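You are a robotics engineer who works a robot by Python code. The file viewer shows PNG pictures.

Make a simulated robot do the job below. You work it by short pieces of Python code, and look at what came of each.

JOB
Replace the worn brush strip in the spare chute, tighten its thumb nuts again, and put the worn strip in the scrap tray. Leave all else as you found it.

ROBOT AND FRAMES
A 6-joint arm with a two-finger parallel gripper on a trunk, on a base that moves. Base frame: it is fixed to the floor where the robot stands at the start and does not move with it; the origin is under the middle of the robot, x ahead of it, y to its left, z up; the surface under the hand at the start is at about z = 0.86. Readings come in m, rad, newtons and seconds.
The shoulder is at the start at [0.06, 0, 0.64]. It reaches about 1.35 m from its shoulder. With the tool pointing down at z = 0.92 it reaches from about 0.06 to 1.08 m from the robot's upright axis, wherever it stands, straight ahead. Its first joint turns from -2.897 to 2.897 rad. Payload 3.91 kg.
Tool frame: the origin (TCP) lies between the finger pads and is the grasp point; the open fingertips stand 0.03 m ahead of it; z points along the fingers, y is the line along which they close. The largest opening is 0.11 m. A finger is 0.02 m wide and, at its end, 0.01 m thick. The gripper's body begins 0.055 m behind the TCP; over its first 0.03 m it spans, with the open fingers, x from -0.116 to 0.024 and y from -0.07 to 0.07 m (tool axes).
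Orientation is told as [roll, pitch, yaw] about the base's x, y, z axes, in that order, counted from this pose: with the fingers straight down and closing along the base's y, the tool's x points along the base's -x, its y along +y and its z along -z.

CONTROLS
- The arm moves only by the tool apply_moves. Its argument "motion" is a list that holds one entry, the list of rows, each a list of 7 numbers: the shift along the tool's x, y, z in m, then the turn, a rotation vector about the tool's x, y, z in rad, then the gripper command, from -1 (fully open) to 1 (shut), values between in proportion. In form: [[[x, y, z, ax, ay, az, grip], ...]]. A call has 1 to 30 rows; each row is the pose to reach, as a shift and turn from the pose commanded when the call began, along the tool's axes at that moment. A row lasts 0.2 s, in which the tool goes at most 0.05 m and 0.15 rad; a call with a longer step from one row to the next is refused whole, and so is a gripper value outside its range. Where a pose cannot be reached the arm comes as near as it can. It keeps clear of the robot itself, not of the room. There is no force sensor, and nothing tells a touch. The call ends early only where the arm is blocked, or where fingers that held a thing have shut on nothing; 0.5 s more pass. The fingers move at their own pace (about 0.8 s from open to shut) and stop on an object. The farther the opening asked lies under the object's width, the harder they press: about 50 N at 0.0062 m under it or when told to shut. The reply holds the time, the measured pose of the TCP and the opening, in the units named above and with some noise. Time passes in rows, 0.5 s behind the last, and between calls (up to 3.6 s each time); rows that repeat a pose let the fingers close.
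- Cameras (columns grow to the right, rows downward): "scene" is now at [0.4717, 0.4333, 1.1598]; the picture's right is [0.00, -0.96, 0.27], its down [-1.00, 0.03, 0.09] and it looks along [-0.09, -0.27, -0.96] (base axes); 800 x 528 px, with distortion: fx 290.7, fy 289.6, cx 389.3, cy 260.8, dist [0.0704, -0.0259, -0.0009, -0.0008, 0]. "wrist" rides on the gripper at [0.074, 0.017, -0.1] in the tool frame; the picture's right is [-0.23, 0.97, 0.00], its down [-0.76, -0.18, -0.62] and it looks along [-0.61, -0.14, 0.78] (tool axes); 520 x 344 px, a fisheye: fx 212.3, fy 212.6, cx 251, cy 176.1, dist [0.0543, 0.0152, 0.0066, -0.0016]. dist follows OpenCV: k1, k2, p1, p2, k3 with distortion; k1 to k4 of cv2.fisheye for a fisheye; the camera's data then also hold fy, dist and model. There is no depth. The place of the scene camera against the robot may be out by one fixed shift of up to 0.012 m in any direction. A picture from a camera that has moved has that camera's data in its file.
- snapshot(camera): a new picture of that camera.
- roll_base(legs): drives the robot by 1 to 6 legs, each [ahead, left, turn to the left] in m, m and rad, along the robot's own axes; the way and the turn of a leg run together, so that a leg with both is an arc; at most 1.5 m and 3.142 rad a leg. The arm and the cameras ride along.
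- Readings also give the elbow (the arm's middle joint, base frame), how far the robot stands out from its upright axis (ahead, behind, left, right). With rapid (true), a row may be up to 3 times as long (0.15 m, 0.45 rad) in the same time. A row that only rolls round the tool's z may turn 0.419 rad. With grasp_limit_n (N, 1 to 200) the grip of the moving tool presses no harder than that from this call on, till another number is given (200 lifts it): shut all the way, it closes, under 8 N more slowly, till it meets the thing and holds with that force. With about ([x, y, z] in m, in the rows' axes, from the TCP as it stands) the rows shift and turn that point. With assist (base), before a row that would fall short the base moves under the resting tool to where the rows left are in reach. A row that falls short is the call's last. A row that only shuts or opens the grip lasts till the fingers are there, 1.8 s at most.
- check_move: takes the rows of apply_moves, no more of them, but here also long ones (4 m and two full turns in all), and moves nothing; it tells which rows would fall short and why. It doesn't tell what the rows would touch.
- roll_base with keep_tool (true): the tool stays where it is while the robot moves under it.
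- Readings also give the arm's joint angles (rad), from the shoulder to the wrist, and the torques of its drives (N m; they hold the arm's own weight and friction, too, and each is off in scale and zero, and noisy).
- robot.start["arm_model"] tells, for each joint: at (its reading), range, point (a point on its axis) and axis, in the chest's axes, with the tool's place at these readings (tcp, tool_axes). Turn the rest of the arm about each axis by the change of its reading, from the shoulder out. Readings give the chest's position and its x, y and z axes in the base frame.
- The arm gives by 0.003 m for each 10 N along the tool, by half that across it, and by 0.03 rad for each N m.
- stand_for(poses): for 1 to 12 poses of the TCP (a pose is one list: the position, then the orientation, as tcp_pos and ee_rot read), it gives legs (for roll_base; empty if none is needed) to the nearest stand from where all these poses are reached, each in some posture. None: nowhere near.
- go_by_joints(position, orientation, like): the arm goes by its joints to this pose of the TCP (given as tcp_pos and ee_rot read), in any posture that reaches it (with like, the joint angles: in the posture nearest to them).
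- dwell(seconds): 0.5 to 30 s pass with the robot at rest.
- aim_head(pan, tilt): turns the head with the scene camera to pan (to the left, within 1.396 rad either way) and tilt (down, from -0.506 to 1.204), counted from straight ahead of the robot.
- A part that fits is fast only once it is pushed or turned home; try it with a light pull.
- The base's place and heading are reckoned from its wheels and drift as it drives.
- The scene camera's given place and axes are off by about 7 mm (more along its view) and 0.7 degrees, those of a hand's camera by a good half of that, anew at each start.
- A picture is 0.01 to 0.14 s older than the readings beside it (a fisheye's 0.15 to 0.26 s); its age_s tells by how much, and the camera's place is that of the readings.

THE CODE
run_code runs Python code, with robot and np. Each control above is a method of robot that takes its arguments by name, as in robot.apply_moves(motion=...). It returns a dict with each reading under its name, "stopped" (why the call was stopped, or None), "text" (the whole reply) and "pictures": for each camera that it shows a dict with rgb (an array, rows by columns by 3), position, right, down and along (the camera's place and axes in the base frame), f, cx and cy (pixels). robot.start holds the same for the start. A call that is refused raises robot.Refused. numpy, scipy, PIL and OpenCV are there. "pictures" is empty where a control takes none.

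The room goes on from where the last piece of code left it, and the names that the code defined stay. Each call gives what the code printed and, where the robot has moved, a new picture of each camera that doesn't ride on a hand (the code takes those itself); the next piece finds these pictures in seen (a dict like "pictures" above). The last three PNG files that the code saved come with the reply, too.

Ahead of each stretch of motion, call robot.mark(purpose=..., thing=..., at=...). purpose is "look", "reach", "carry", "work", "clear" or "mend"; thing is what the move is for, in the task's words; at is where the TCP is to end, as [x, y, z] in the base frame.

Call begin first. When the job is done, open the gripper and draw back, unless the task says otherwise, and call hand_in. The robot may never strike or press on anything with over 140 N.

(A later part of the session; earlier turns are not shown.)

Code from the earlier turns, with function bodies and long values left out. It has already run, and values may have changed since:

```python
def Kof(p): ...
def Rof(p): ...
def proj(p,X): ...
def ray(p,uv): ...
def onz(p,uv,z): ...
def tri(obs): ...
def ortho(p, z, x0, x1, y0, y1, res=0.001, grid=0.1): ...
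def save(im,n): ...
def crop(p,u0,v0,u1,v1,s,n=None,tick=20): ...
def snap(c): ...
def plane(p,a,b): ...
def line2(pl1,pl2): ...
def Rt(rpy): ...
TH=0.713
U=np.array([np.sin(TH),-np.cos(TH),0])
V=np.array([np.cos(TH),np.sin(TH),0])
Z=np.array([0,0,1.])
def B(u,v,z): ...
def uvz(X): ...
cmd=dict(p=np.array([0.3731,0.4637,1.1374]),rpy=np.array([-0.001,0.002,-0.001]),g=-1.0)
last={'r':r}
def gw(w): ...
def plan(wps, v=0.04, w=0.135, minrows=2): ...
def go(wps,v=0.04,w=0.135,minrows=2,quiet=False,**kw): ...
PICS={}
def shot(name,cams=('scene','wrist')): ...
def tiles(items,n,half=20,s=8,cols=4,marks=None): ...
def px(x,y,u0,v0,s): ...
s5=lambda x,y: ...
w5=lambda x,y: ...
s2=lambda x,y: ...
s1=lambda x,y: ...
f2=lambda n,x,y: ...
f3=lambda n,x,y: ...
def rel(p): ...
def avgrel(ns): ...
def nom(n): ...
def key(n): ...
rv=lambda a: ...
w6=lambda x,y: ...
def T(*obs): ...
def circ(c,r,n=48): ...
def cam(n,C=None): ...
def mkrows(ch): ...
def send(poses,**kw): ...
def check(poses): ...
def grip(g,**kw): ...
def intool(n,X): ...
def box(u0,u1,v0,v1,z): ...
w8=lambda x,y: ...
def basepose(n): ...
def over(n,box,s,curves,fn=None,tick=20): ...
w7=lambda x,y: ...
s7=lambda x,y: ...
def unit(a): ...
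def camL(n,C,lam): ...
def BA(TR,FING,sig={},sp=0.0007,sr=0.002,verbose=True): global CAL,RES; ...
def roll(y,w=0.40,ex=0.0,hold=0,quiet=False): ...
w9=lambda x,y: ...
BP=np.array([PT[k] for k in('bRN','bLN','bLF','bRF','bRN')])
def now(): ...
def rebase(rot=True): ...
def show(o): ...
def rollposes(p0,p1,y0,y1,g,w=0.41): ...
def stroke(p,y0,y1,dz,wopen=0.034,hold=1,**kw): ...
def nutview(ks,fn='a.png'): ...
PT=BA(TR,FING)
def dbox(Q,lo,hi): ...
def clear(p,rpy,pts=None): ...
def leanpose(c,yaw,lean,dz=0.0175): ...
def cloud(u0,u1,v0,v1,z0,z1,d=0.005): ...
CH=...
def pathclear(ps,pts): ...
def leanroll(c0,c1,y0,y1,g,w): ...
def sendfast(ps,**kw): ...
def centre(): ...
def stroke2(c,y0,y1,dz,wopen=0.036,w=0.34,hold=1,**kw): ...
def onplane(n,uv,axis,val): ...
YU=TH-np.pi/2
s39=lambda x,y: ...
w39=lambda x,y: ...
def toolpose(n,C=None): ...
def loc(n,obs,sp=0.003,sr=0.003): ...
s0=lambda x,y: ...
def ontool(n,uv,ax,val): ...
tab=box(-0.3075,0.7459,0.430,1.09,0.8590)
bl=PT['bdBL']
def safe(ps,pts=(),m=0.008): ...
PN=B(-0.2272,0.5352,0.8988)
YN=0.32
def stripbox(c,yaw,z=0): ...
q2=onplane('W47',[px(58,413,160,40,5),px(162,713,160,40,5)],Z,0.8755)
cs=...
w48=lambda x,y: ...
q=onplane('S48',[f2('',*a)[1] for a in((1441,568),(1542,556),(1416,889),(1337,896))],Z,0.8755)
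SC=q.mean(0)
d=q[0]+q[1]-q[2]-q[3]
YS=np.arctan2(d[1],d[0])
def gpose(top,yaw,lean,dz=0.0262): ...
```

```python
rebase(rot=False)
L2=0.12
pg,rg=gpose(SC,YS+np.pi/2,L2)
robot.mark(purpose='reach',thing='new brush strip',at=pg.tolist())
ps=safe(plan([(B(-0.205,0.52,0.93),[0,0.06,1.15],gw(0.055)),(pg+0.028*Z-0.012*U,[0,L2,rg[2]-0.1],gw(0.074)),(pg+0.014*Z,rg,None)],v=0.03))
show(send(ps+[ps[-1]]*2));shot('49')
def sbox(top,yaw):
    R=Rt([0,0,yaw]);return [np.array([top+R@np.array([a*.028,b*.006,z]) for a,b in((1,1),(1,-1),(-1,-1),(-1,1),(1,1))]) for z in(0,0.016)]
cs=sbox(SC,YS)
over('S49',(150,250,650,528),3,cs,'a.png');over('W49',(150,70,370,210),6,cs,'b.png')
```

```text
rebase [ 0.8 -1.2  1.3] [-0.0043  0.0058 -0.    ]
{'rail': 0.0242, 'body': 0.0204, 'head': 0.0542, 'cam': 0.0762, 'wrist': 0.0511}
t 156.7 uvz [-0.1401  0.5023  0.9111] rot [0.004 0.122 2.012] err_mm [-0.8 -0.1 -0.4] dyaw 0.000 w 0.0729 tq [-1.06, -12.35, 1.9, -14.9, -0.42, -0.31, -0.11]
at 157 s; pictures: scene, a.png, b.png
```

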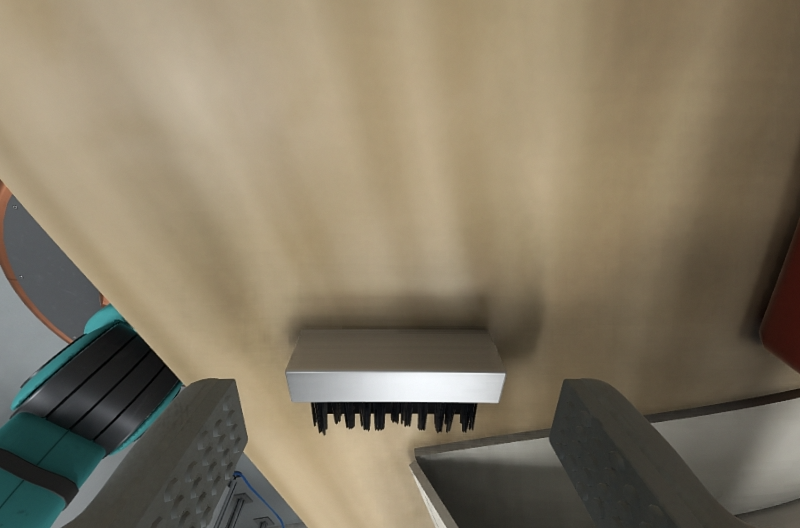

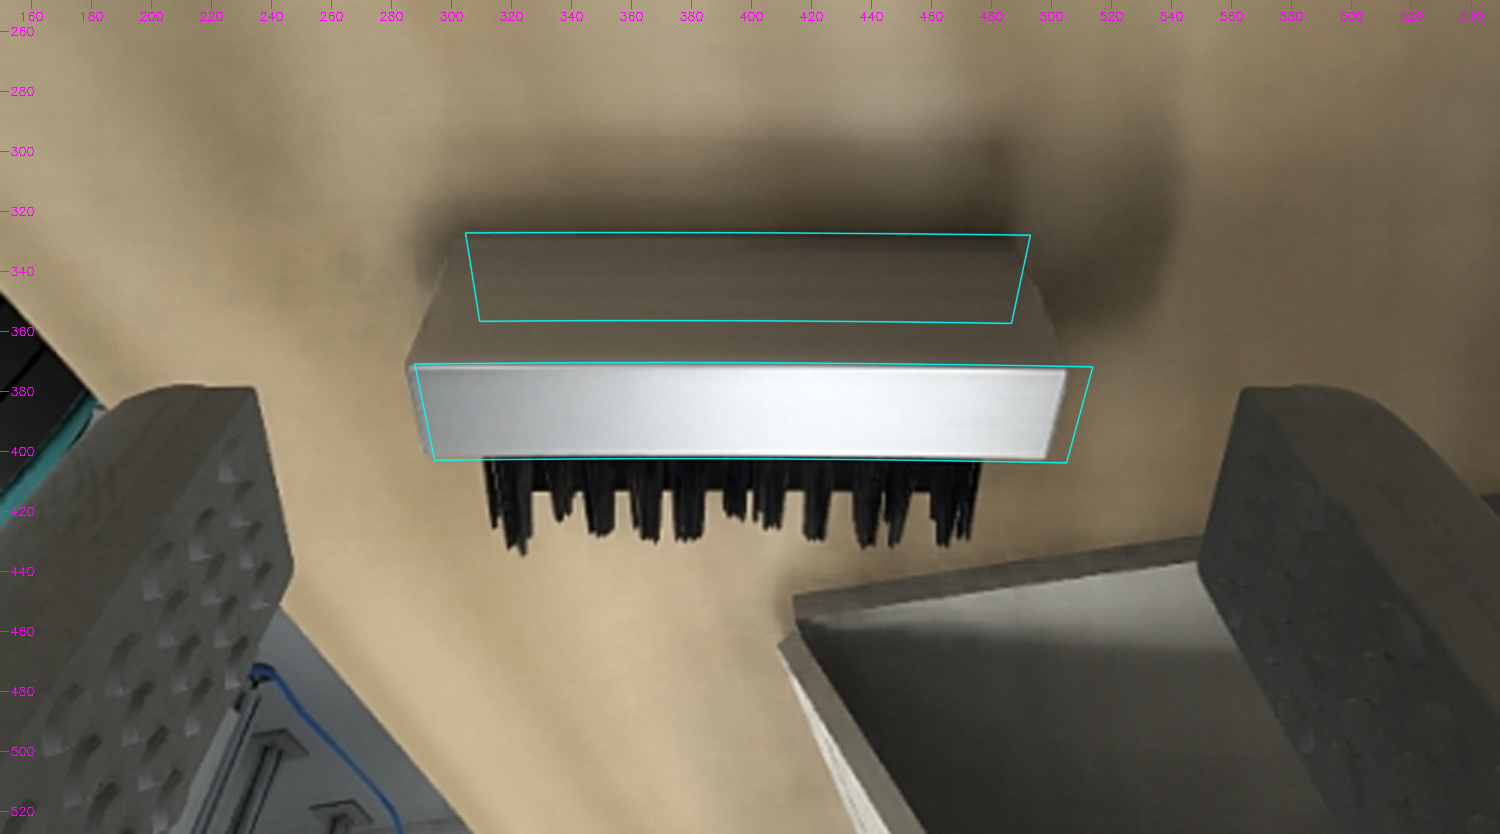

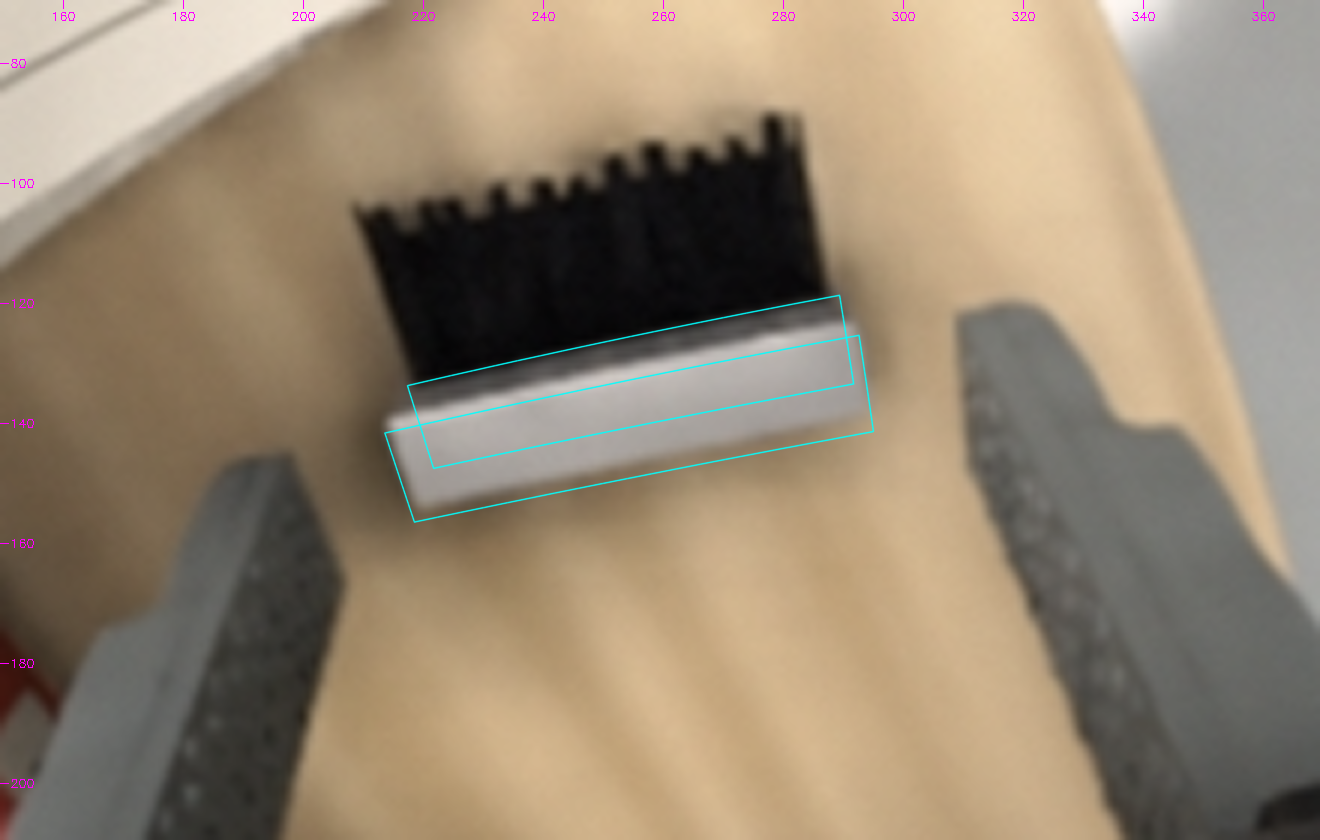

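```python
s49=lambda x,y:('S49',px(x,y,150,250,3));w49=lambda x,y:('W49',px(x,y,150,70,6))
q=np.array([T(s49(*a),w49(*b)) for a,b in[((405,366),(872,412)),((1069,368),(416,513)),((1046,460),(384,417)),((424,457),(859,321))]])
SC=q.mean(0);print(uvz(SC),np.linalg.norm(q[0]-q[1]))
rebase(rot=False)
pg,rg=gpose(SC,YS+np.pi/2,L2)
show(send(safe(plan([(pg,rg,gw(0.066))],v=0.01))))
grip(1.0,grasp_limit_n=35);shot('50')
ST=B(.458,.5906,.9415);pi_,ri=gpose(ST,TH,L2)
robot.mark(purpose='carry',thing='new brush strip',at=pi_.tolist())
crop(PICS['S50'],150,250,650,528,3,'a.png');crop(PICS['W50'],150,70,370,210,6,'b.png')
```

```text
uvz [-0.1482  0.475   0.8743] res [[2.2, -0.0], [0.8, 0.1]]
uvz [-0.1338  0.529   0.875 ] res [[2.3, 0.4], [0.6, -0.3]]
uvz [-0.1216  0.526   0.8742] res [[1.7, 0.4], [0.5, -0.3]]
uvz [-0.1372  0.4719  0.8744] res [[1.9, -0.0], [0.7, 0.1]]
[-0.1352  0.5005  0.8745] 0.05589339990489916
rebase [-0.8 -0.1 -0.4] [0.0042 0.0019 0.0001]
{'rail': 0.0245, 'body': 0.0165, 'head': 0.0793, 'cam': 0.0696, 'wrist': 0.0445}
t 157.9 uvz [-0.1378  0.5013  0.8962] rot [0.006 0.123 2.011] err_mm [ 0.5  0.  -0.3] dyaw -0.001 w 0.067 tq [-1.63, -12.11, 1.46, -14.89, -0.49, -0.23, -0.05]
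t 158.9 uvz [-0.1376  0.5014  0.8965] rot [-0.001  0.124  2.01 ] err_mm [ 0.6  0.1 -0. ] dyaw -0.001 w 0.0547 tq [-2.12, -11.51, 1.86, -15.15, -0.37, -0.27, -0.04]
at 159 s; pictures: scene, a.png, b.png
```

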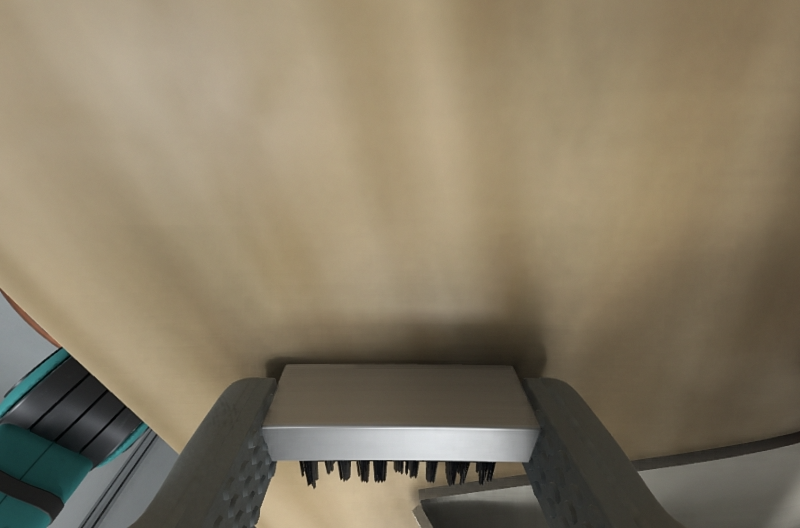

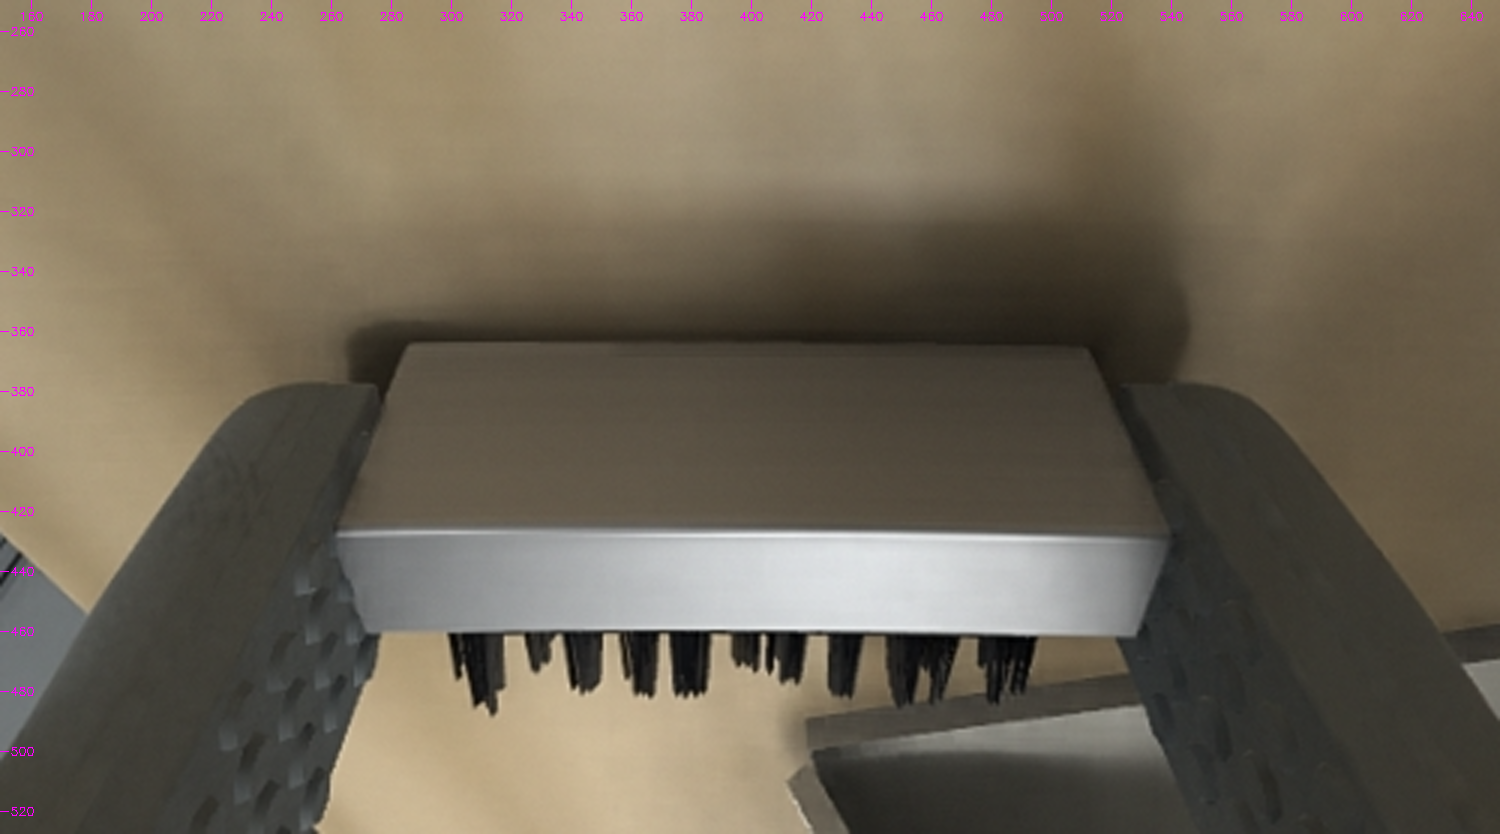

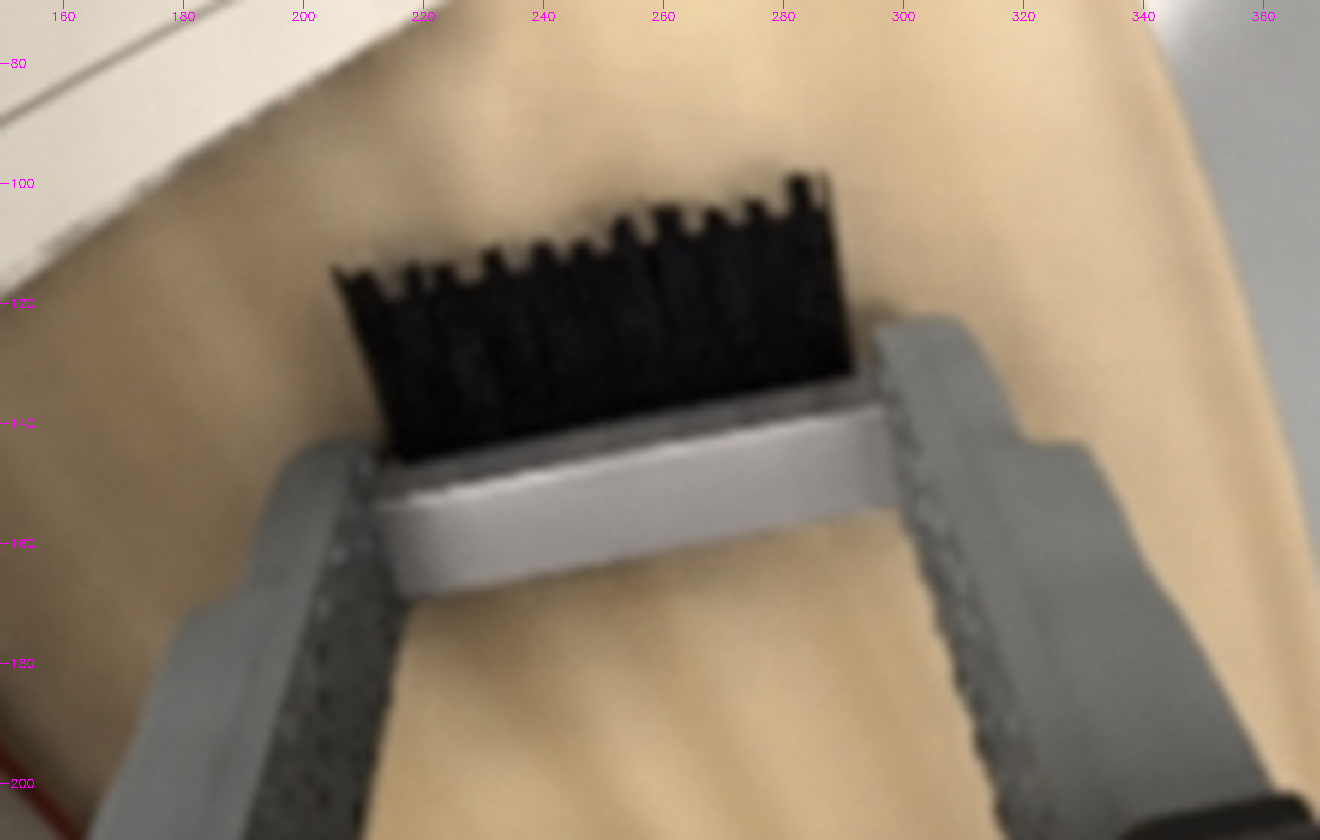

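```python
s40=lambda x,y:('S40',px(x,y,180,150,2));s41=lambda x,y:('S41',px(x-840,y,180,150,2))
print('end wall');T(s40(290,349),s41(1154,277),s39(574,373));T(s40(394,366),s41(1235,292),s39(666,393))
print('back wall');T(s40(255,349),s41(1127,277),s39(544,373))
p=cmd['p'].copy()
ps=safe(plan([(p+0.02*Z,None,None),(B(-0.14,0.475,0.97),None,None),(B(-0.07,0.44,1.03),None,None),(B(0.28,0.435,1.05),[0,L2,1.75],None),(B(0.44,0.48,1.045),[0,L2,1.05],None),(B(0.458,0.57,1.02),ri,None),(pi_+0.03*Z,ri,None),(pi_+0.014*Z,ri,None)],v=0.045),[CH],0.015)
print(len(ps),check(ps[:30]))
show(send(ps+[ps[-1]]*2));shot('51')
cs=sbox(ST,YU)+[BP,PT['stR'],PT['stL'],PT['sLF'],PT['sRF'],PT['sLN'],PT['sRN']]
over('S51',(0,0,800,528),2,cs,'a.png',50);over('W51',(120,0,380,210),5,cs,'b.png')
```

```text
end wall
uvz [0.4898 0.5971 0.9308] res [[0.2, -0.3], [0.1, 0.5], [-0.2, -0.2]]
uvz [0.4865 0.5852 0.9296] res [[-0.1, -0.4], [-0.1, 0.6], [0.1, -0.3]]
back wall
uvz [0.4898 0.601  0.9309] res [[0.5, -0.2], [0.2, 0.5], [-0.4, -0.3]]
{'rail': 0.0231, 'body': 0.0179, 'head': 0.0207, 'cam': 0.0731, 'wrist': 0.0478}
{'rail': 0.0661, 'body': 0.0961, 'head': 0.0444, 'cam': 0.097, 'wrist': 0.1611}
24 every row is in reach
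t 164.2 uvz [0.4589 0.5948 0.9784] rot [-0.002  0.124  0.714] err_mm [0.9 1.1 0.9] dyaw 0.001 w 0.0547 tq [-0.77, -27.39, 1.66, -15.59, -0.34, -0.23, -0.13]
at 164 s; pictures: scene, a.png, b.png
```

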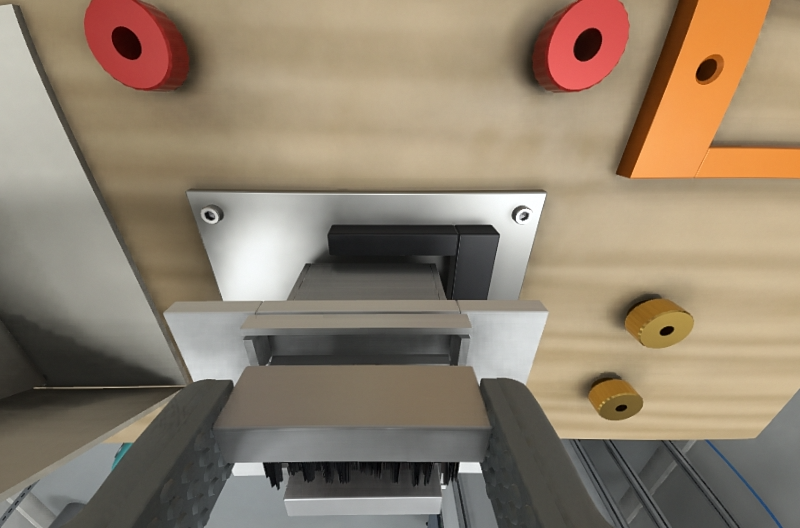

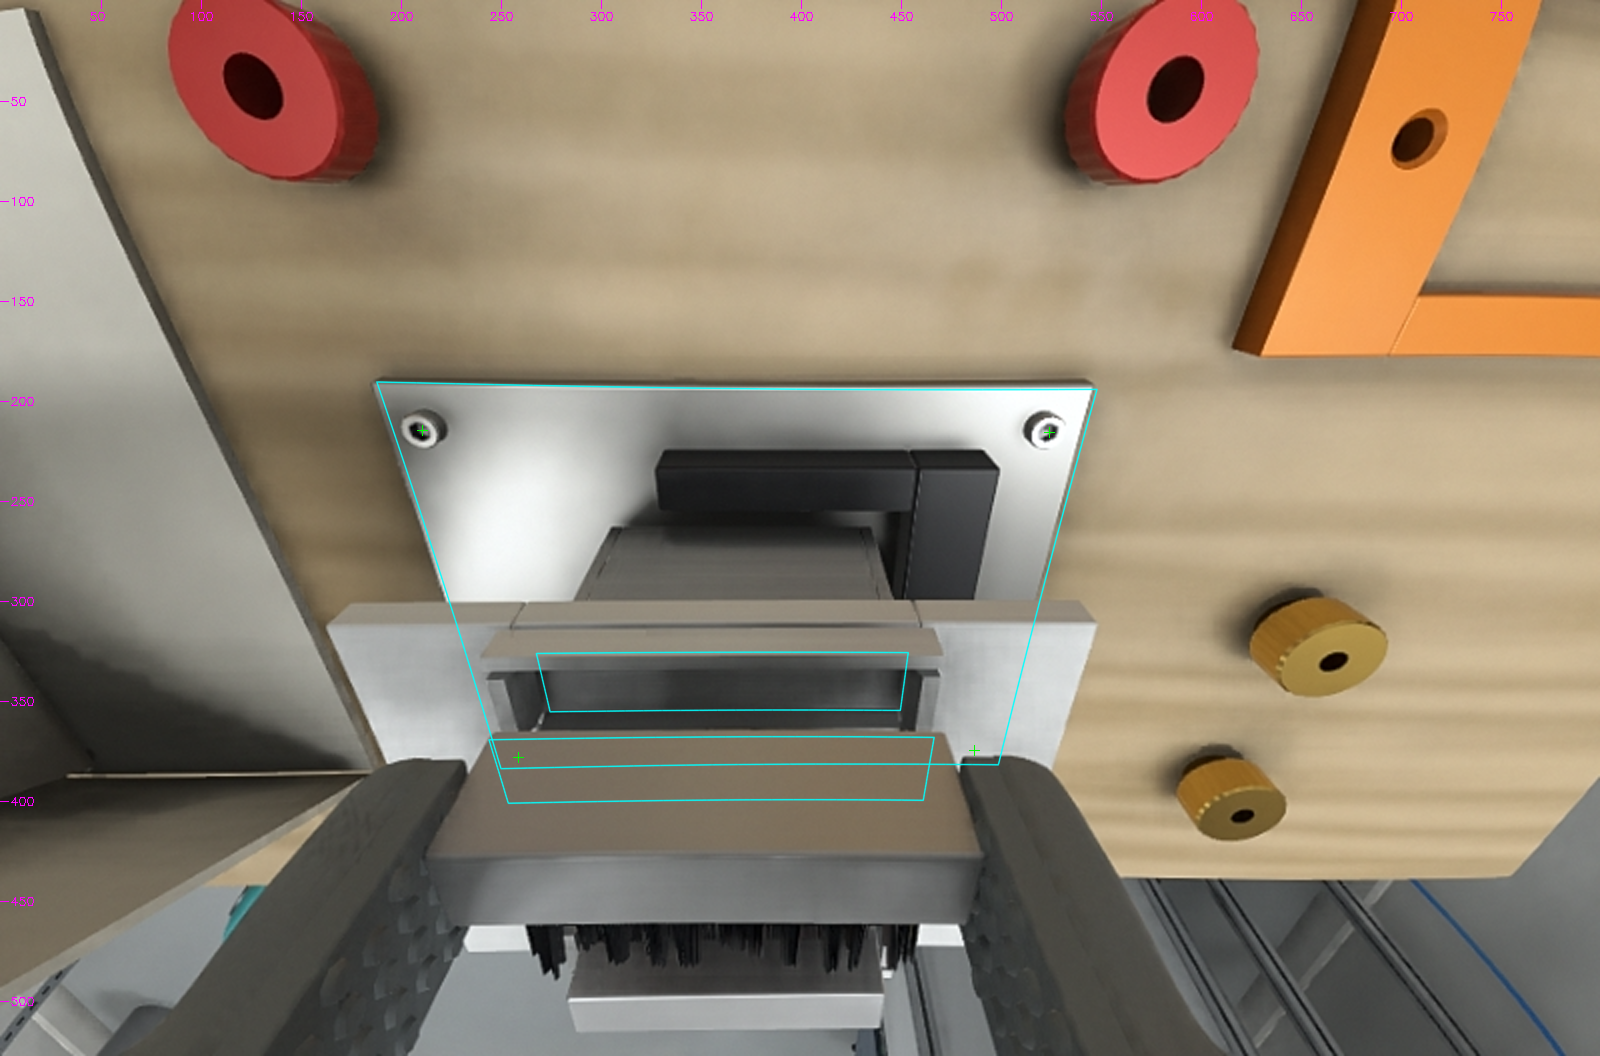

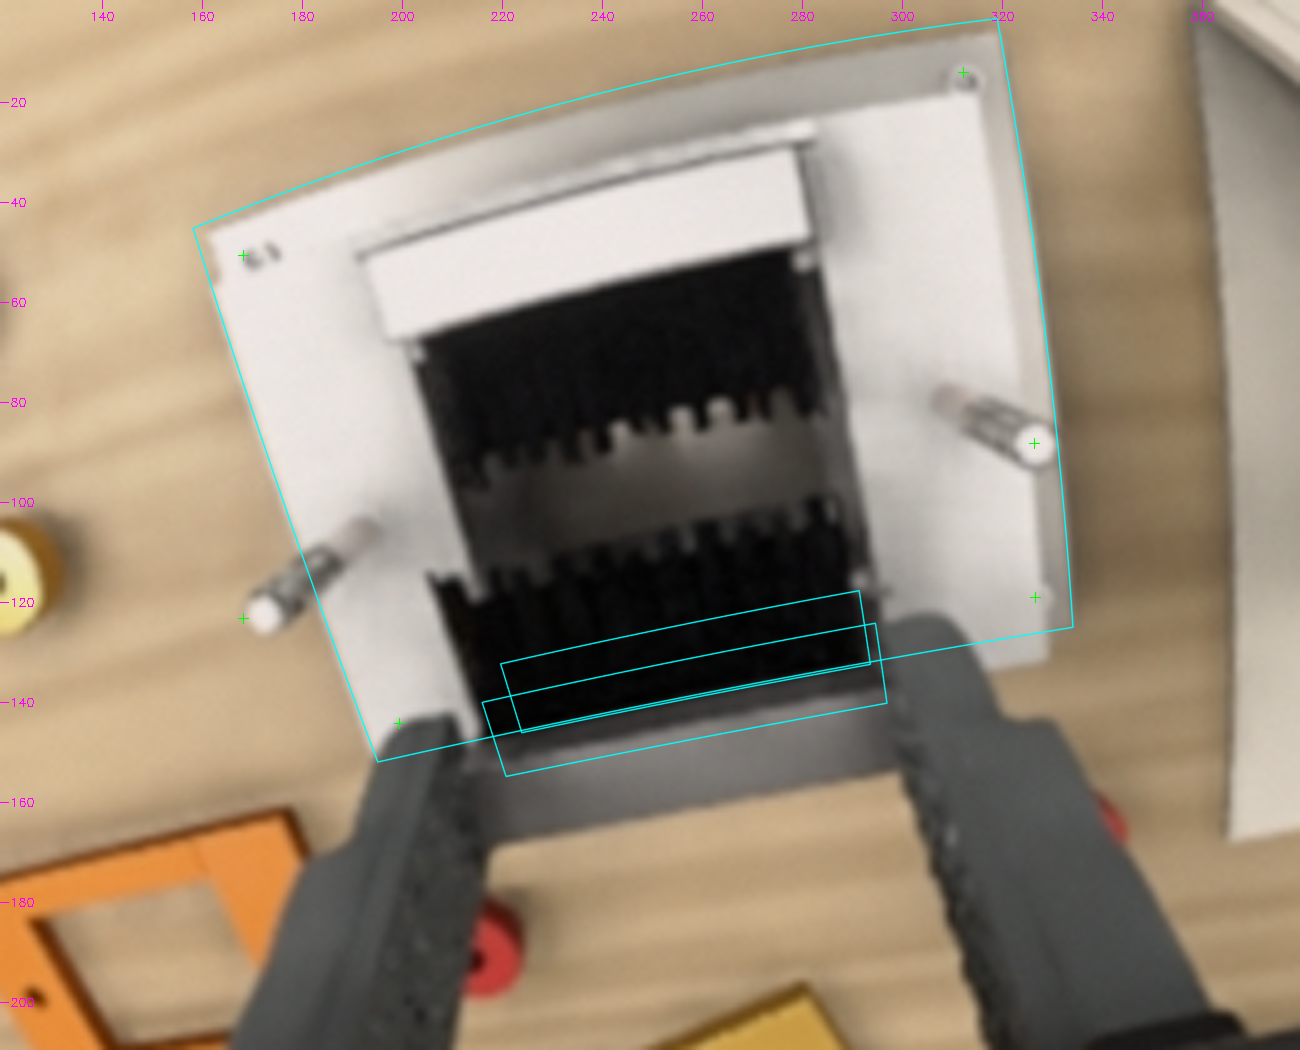

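```python
loc('S51',dict(sLF=f2('',421,431),sRF=f2('',1048,431),redL=f2('',253,86),redR=f2('',1176,89),bLF=f2('',374,384),bRF=f2('',1095,388)))
print('back wall top outer',uvz(onplane('S51',[f2('',481,657)[1],f2('',944,656)[1]],Z,0.9309)))
print('flange',uvz(onplane('S51',[f2('',327,625)[1],f2('',1098,623)[1]],Z,0.9255)))
print('end walls inner',uvz(onplane('S51',[f2('',506,679)[1],f2('',922,677)[1]],Z,0.9309)))
s50=lambda x,y:('S50',px(x,y,150,250,3));w50=lambda x,y:('W50',px(x,y,150,70,6))
Q=np.array([intool('S50',T(s50(*a),w50(*b))) for a,b in[((335,533),(900,506)),((1170,535),(400,598)),((1137,637),(370,501)),((368,632),(885,403))]]);print(Q,Q.mean(0))
t,R=toolpose('S51');print('top corners now',uvz(t+Q@R.T))
zt=(t+R@Q.mean(0))[2]
print('top from S51',uvz(onplane('S51',[f2('',427,856)[1],f2('',984,855)[1],f2('',966,923)[1],f2('',452,924)[1]],Z,zt)))
print('bottom from S51',uvz(onplane('S51',[f2('',490,733)[1],f2('',944,733)[1]],Z,zt-0.016)))
crop(PICS['S51'],200,295,510,475,5,'a.png')
```

```text
loc S51 [ 0.2 -0.  -0. ] [-0.0017 -0.     -0.0009] rms 0.43
back wall top outer [[0.4257 0.6007 0.9309]
 [0.4898 0.6005 0.9309]]
flange [[0.4025 0.6022 0.9255]
 [0.5132 0.6023 0.9255]]
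end walls inner [[0.4282 0.5966 0.9309]
 [0.4872 0.5966 0.9309]]
uvz [-0.1492  0.476   0.8762] res [[-0.8, 0.1], [-0.2, -0.0]]
uvz [-0.1339  0.5291  0.8763] res [[2.4, 0.6], [0.5, -0.3]]
uvz [-0.1224  0.526   0.8761] res [[0.1, 0.0], [0.0, -0.0]]
uvz [-0.1378  0.4728  0.8759] res [[-0.6, 0.1], [-0.2, -0.0]]
[[-0.0068  0.0276  0.0195]
 [-0.0064 -0.0277  0.0195]
 [ 0.0054 -0.0278  0.0212]
 [ 0.0049  0.0276  0.0213]] [-0.0007 -0.0001  0.0204]
top corners now [[0.4316 0.5991 0.9581]
 [0.4869 0.5987 0.9583]
 [0.487  0.5868 0.9581]
 [0.4317 0.5872 0.9578]]
top from S51 [[0.4323 0.5996 0.9581]
 [0.4868 0.5989 0.9581]
 [0.4868 0.5871 0.9581]
 [0.4319 0.588  0.9581]]
bottom from S51 [[0.4311 0.5984 0.9421]
 [0.4872 0.5979 0.9421]]
at 164 s; pictures: a.png
```

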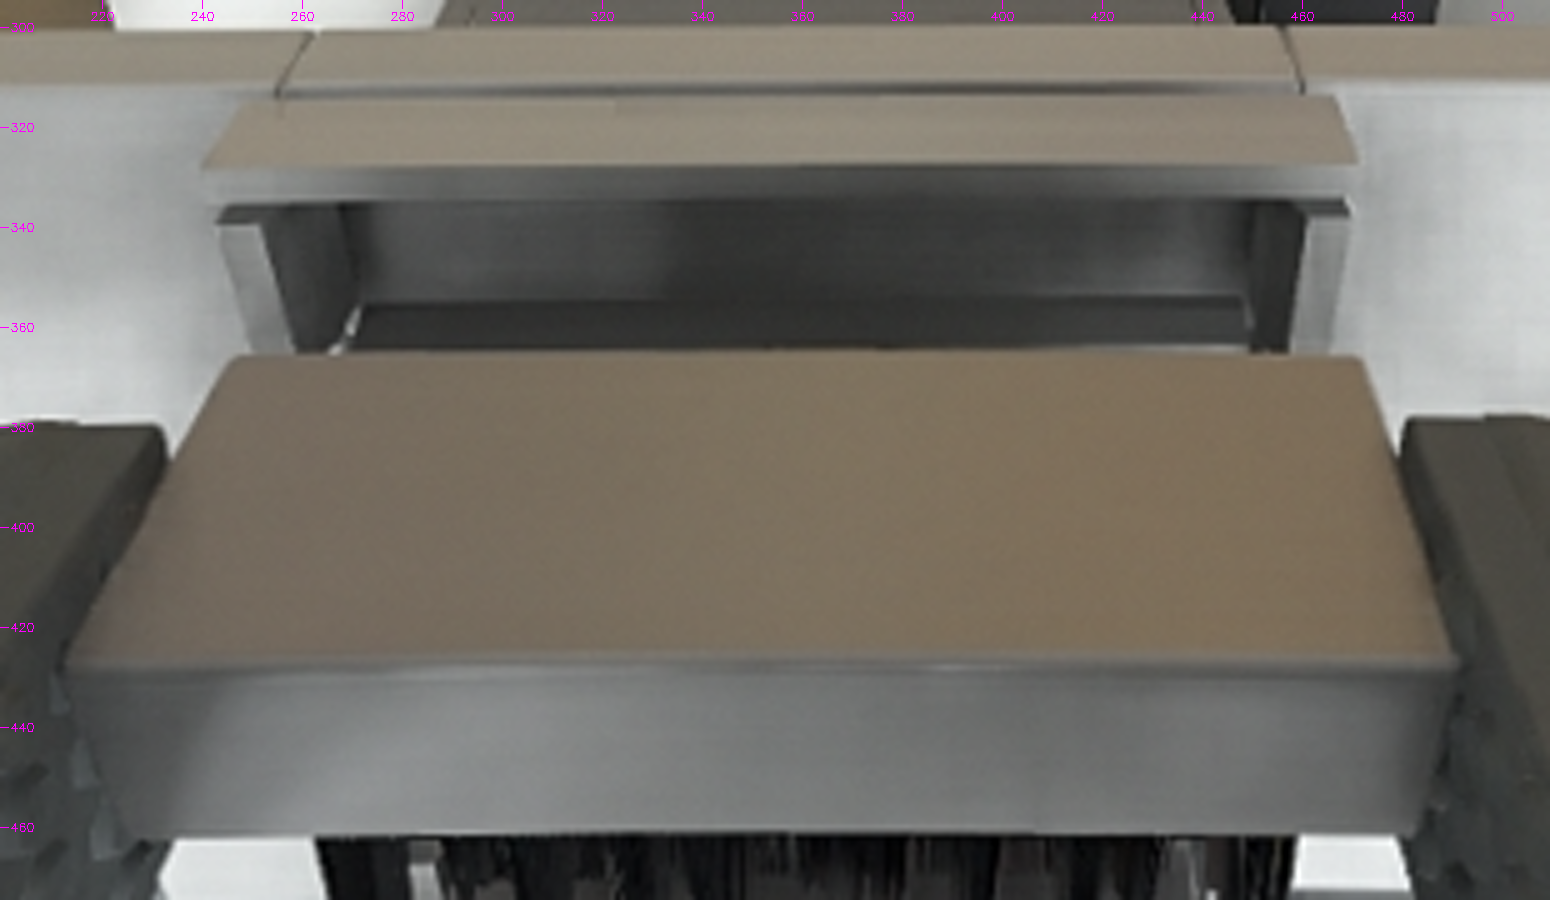

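```python
p=cmd['p']-0.0015*U-0.0019*V;r1=cmd['rpy']+[0,0,0.004]
go([(p-0.005*Z,r1,None),(p-0.0168*Z,r1,None)],v=0.005);shot('52')
t,R=toolpose('S52');print('top corners now',uvz(t+Q@R.T))
over('S52',(170,270,560,528),4,cs,'a.png');over('W52',(120,0,380,210),5,cs,'b.png')
```

```text
t 165.7 uvz [0.4578 0.5926 0.9627] rot [-0.     0.123  0.715] err_mm [1.3 0.7 2. ] dyaw -0.002 w 0.0547 tq [-1.37, -25.35, 1.74, -14.02, -0.36, -0.25, -0.12]
top corners now [[0.4301 0.5968 0.9425]
 [0.4855 0.5966 0.9425]
 [0.4855 0.5846 0.9423]
 [0.4302 0.585  0.9422]]
at 166 s; pictures: scene, a.png, b.png
```

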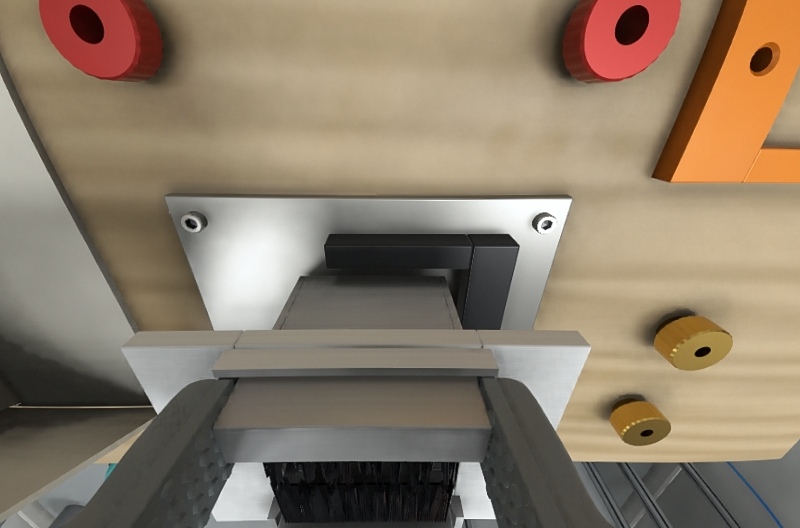

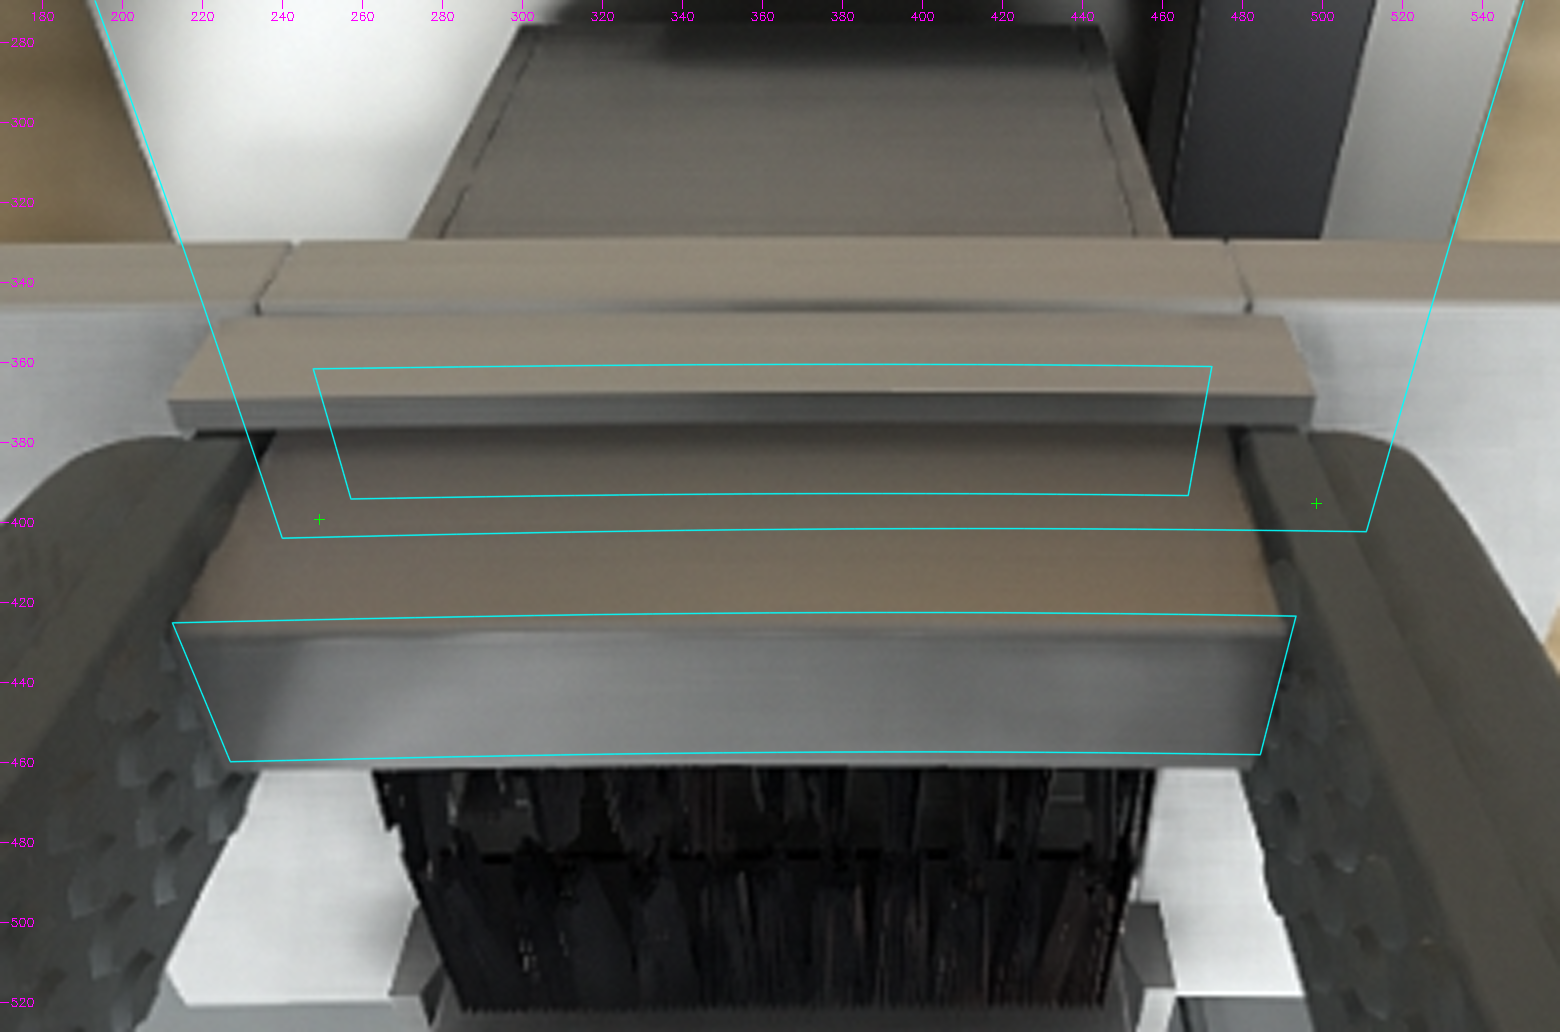

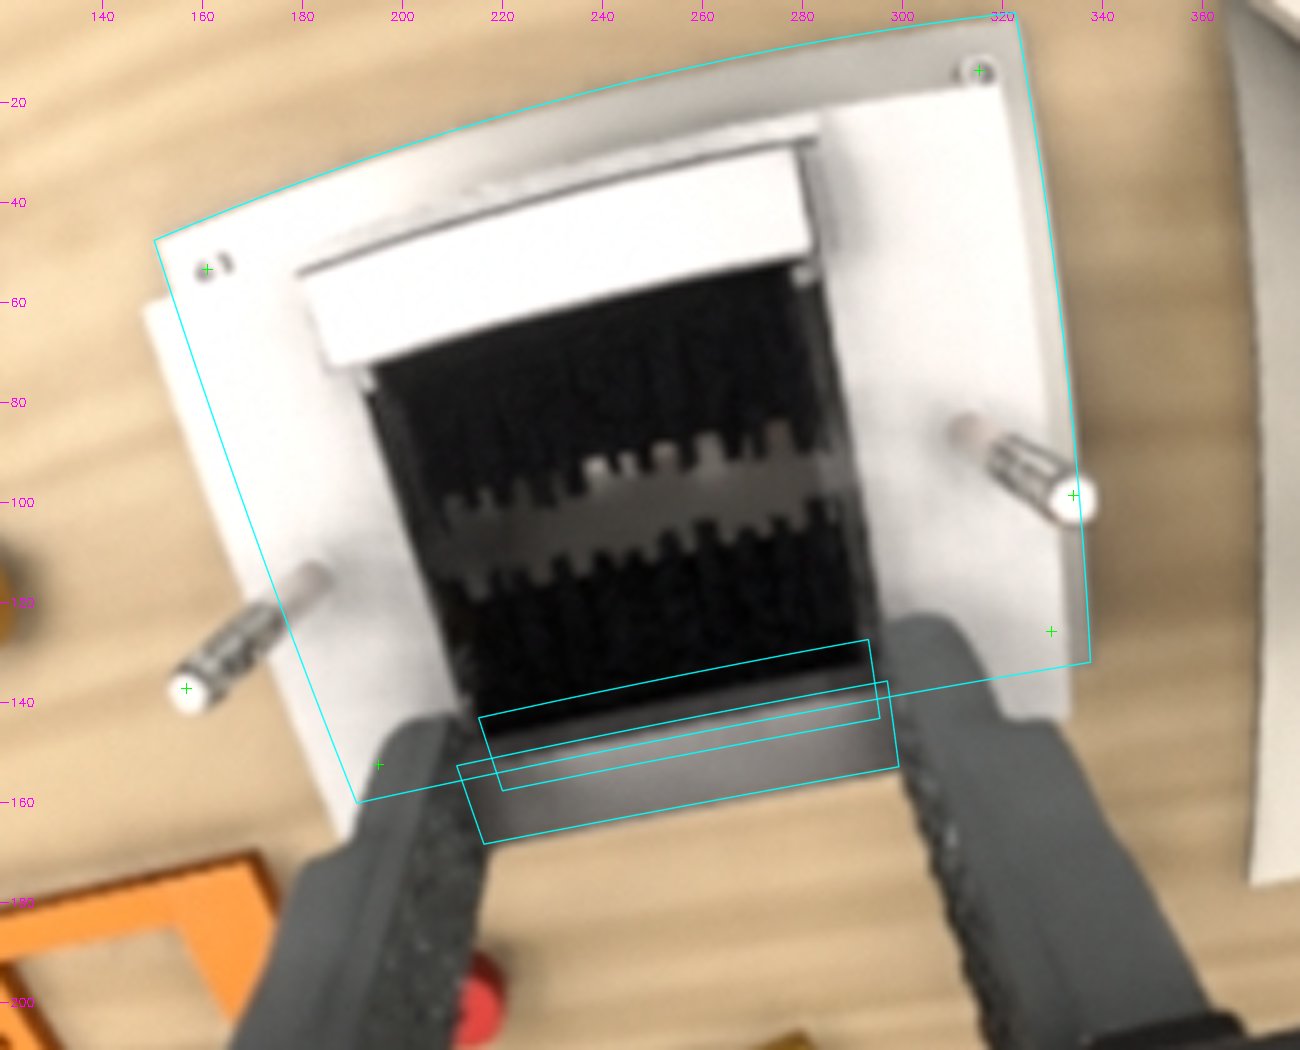

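```python
robot.mark(purpose='clear',thing='new brush strip',at=(cmd['p']+0.04*Z).tolist())
p=cmd['p']+0.0012*Z
show(send([(p,cmd['rpy'].copy(),1.0),(p,cmd['rpy'].copy(),gw(0.066))]));shot('53')
over('S53',(170,270,560,528),4,cs[:1],'a.png');over('W53',(120,0,380,210),5,cs[:1],'b.png')
```

```text
t 166.5 uvz [0.4573 0.5925 0.9624] rot [0.001 0.124 0.715] err_mm [0.8 0.7 0.4] dyaw -0.002 w 0.0661 tq [-0.59, -26.33, 2.44, -15.31, -0.36, -0.16, -0.1]
at 167 s; pictures: scene, a.png, b.png
```

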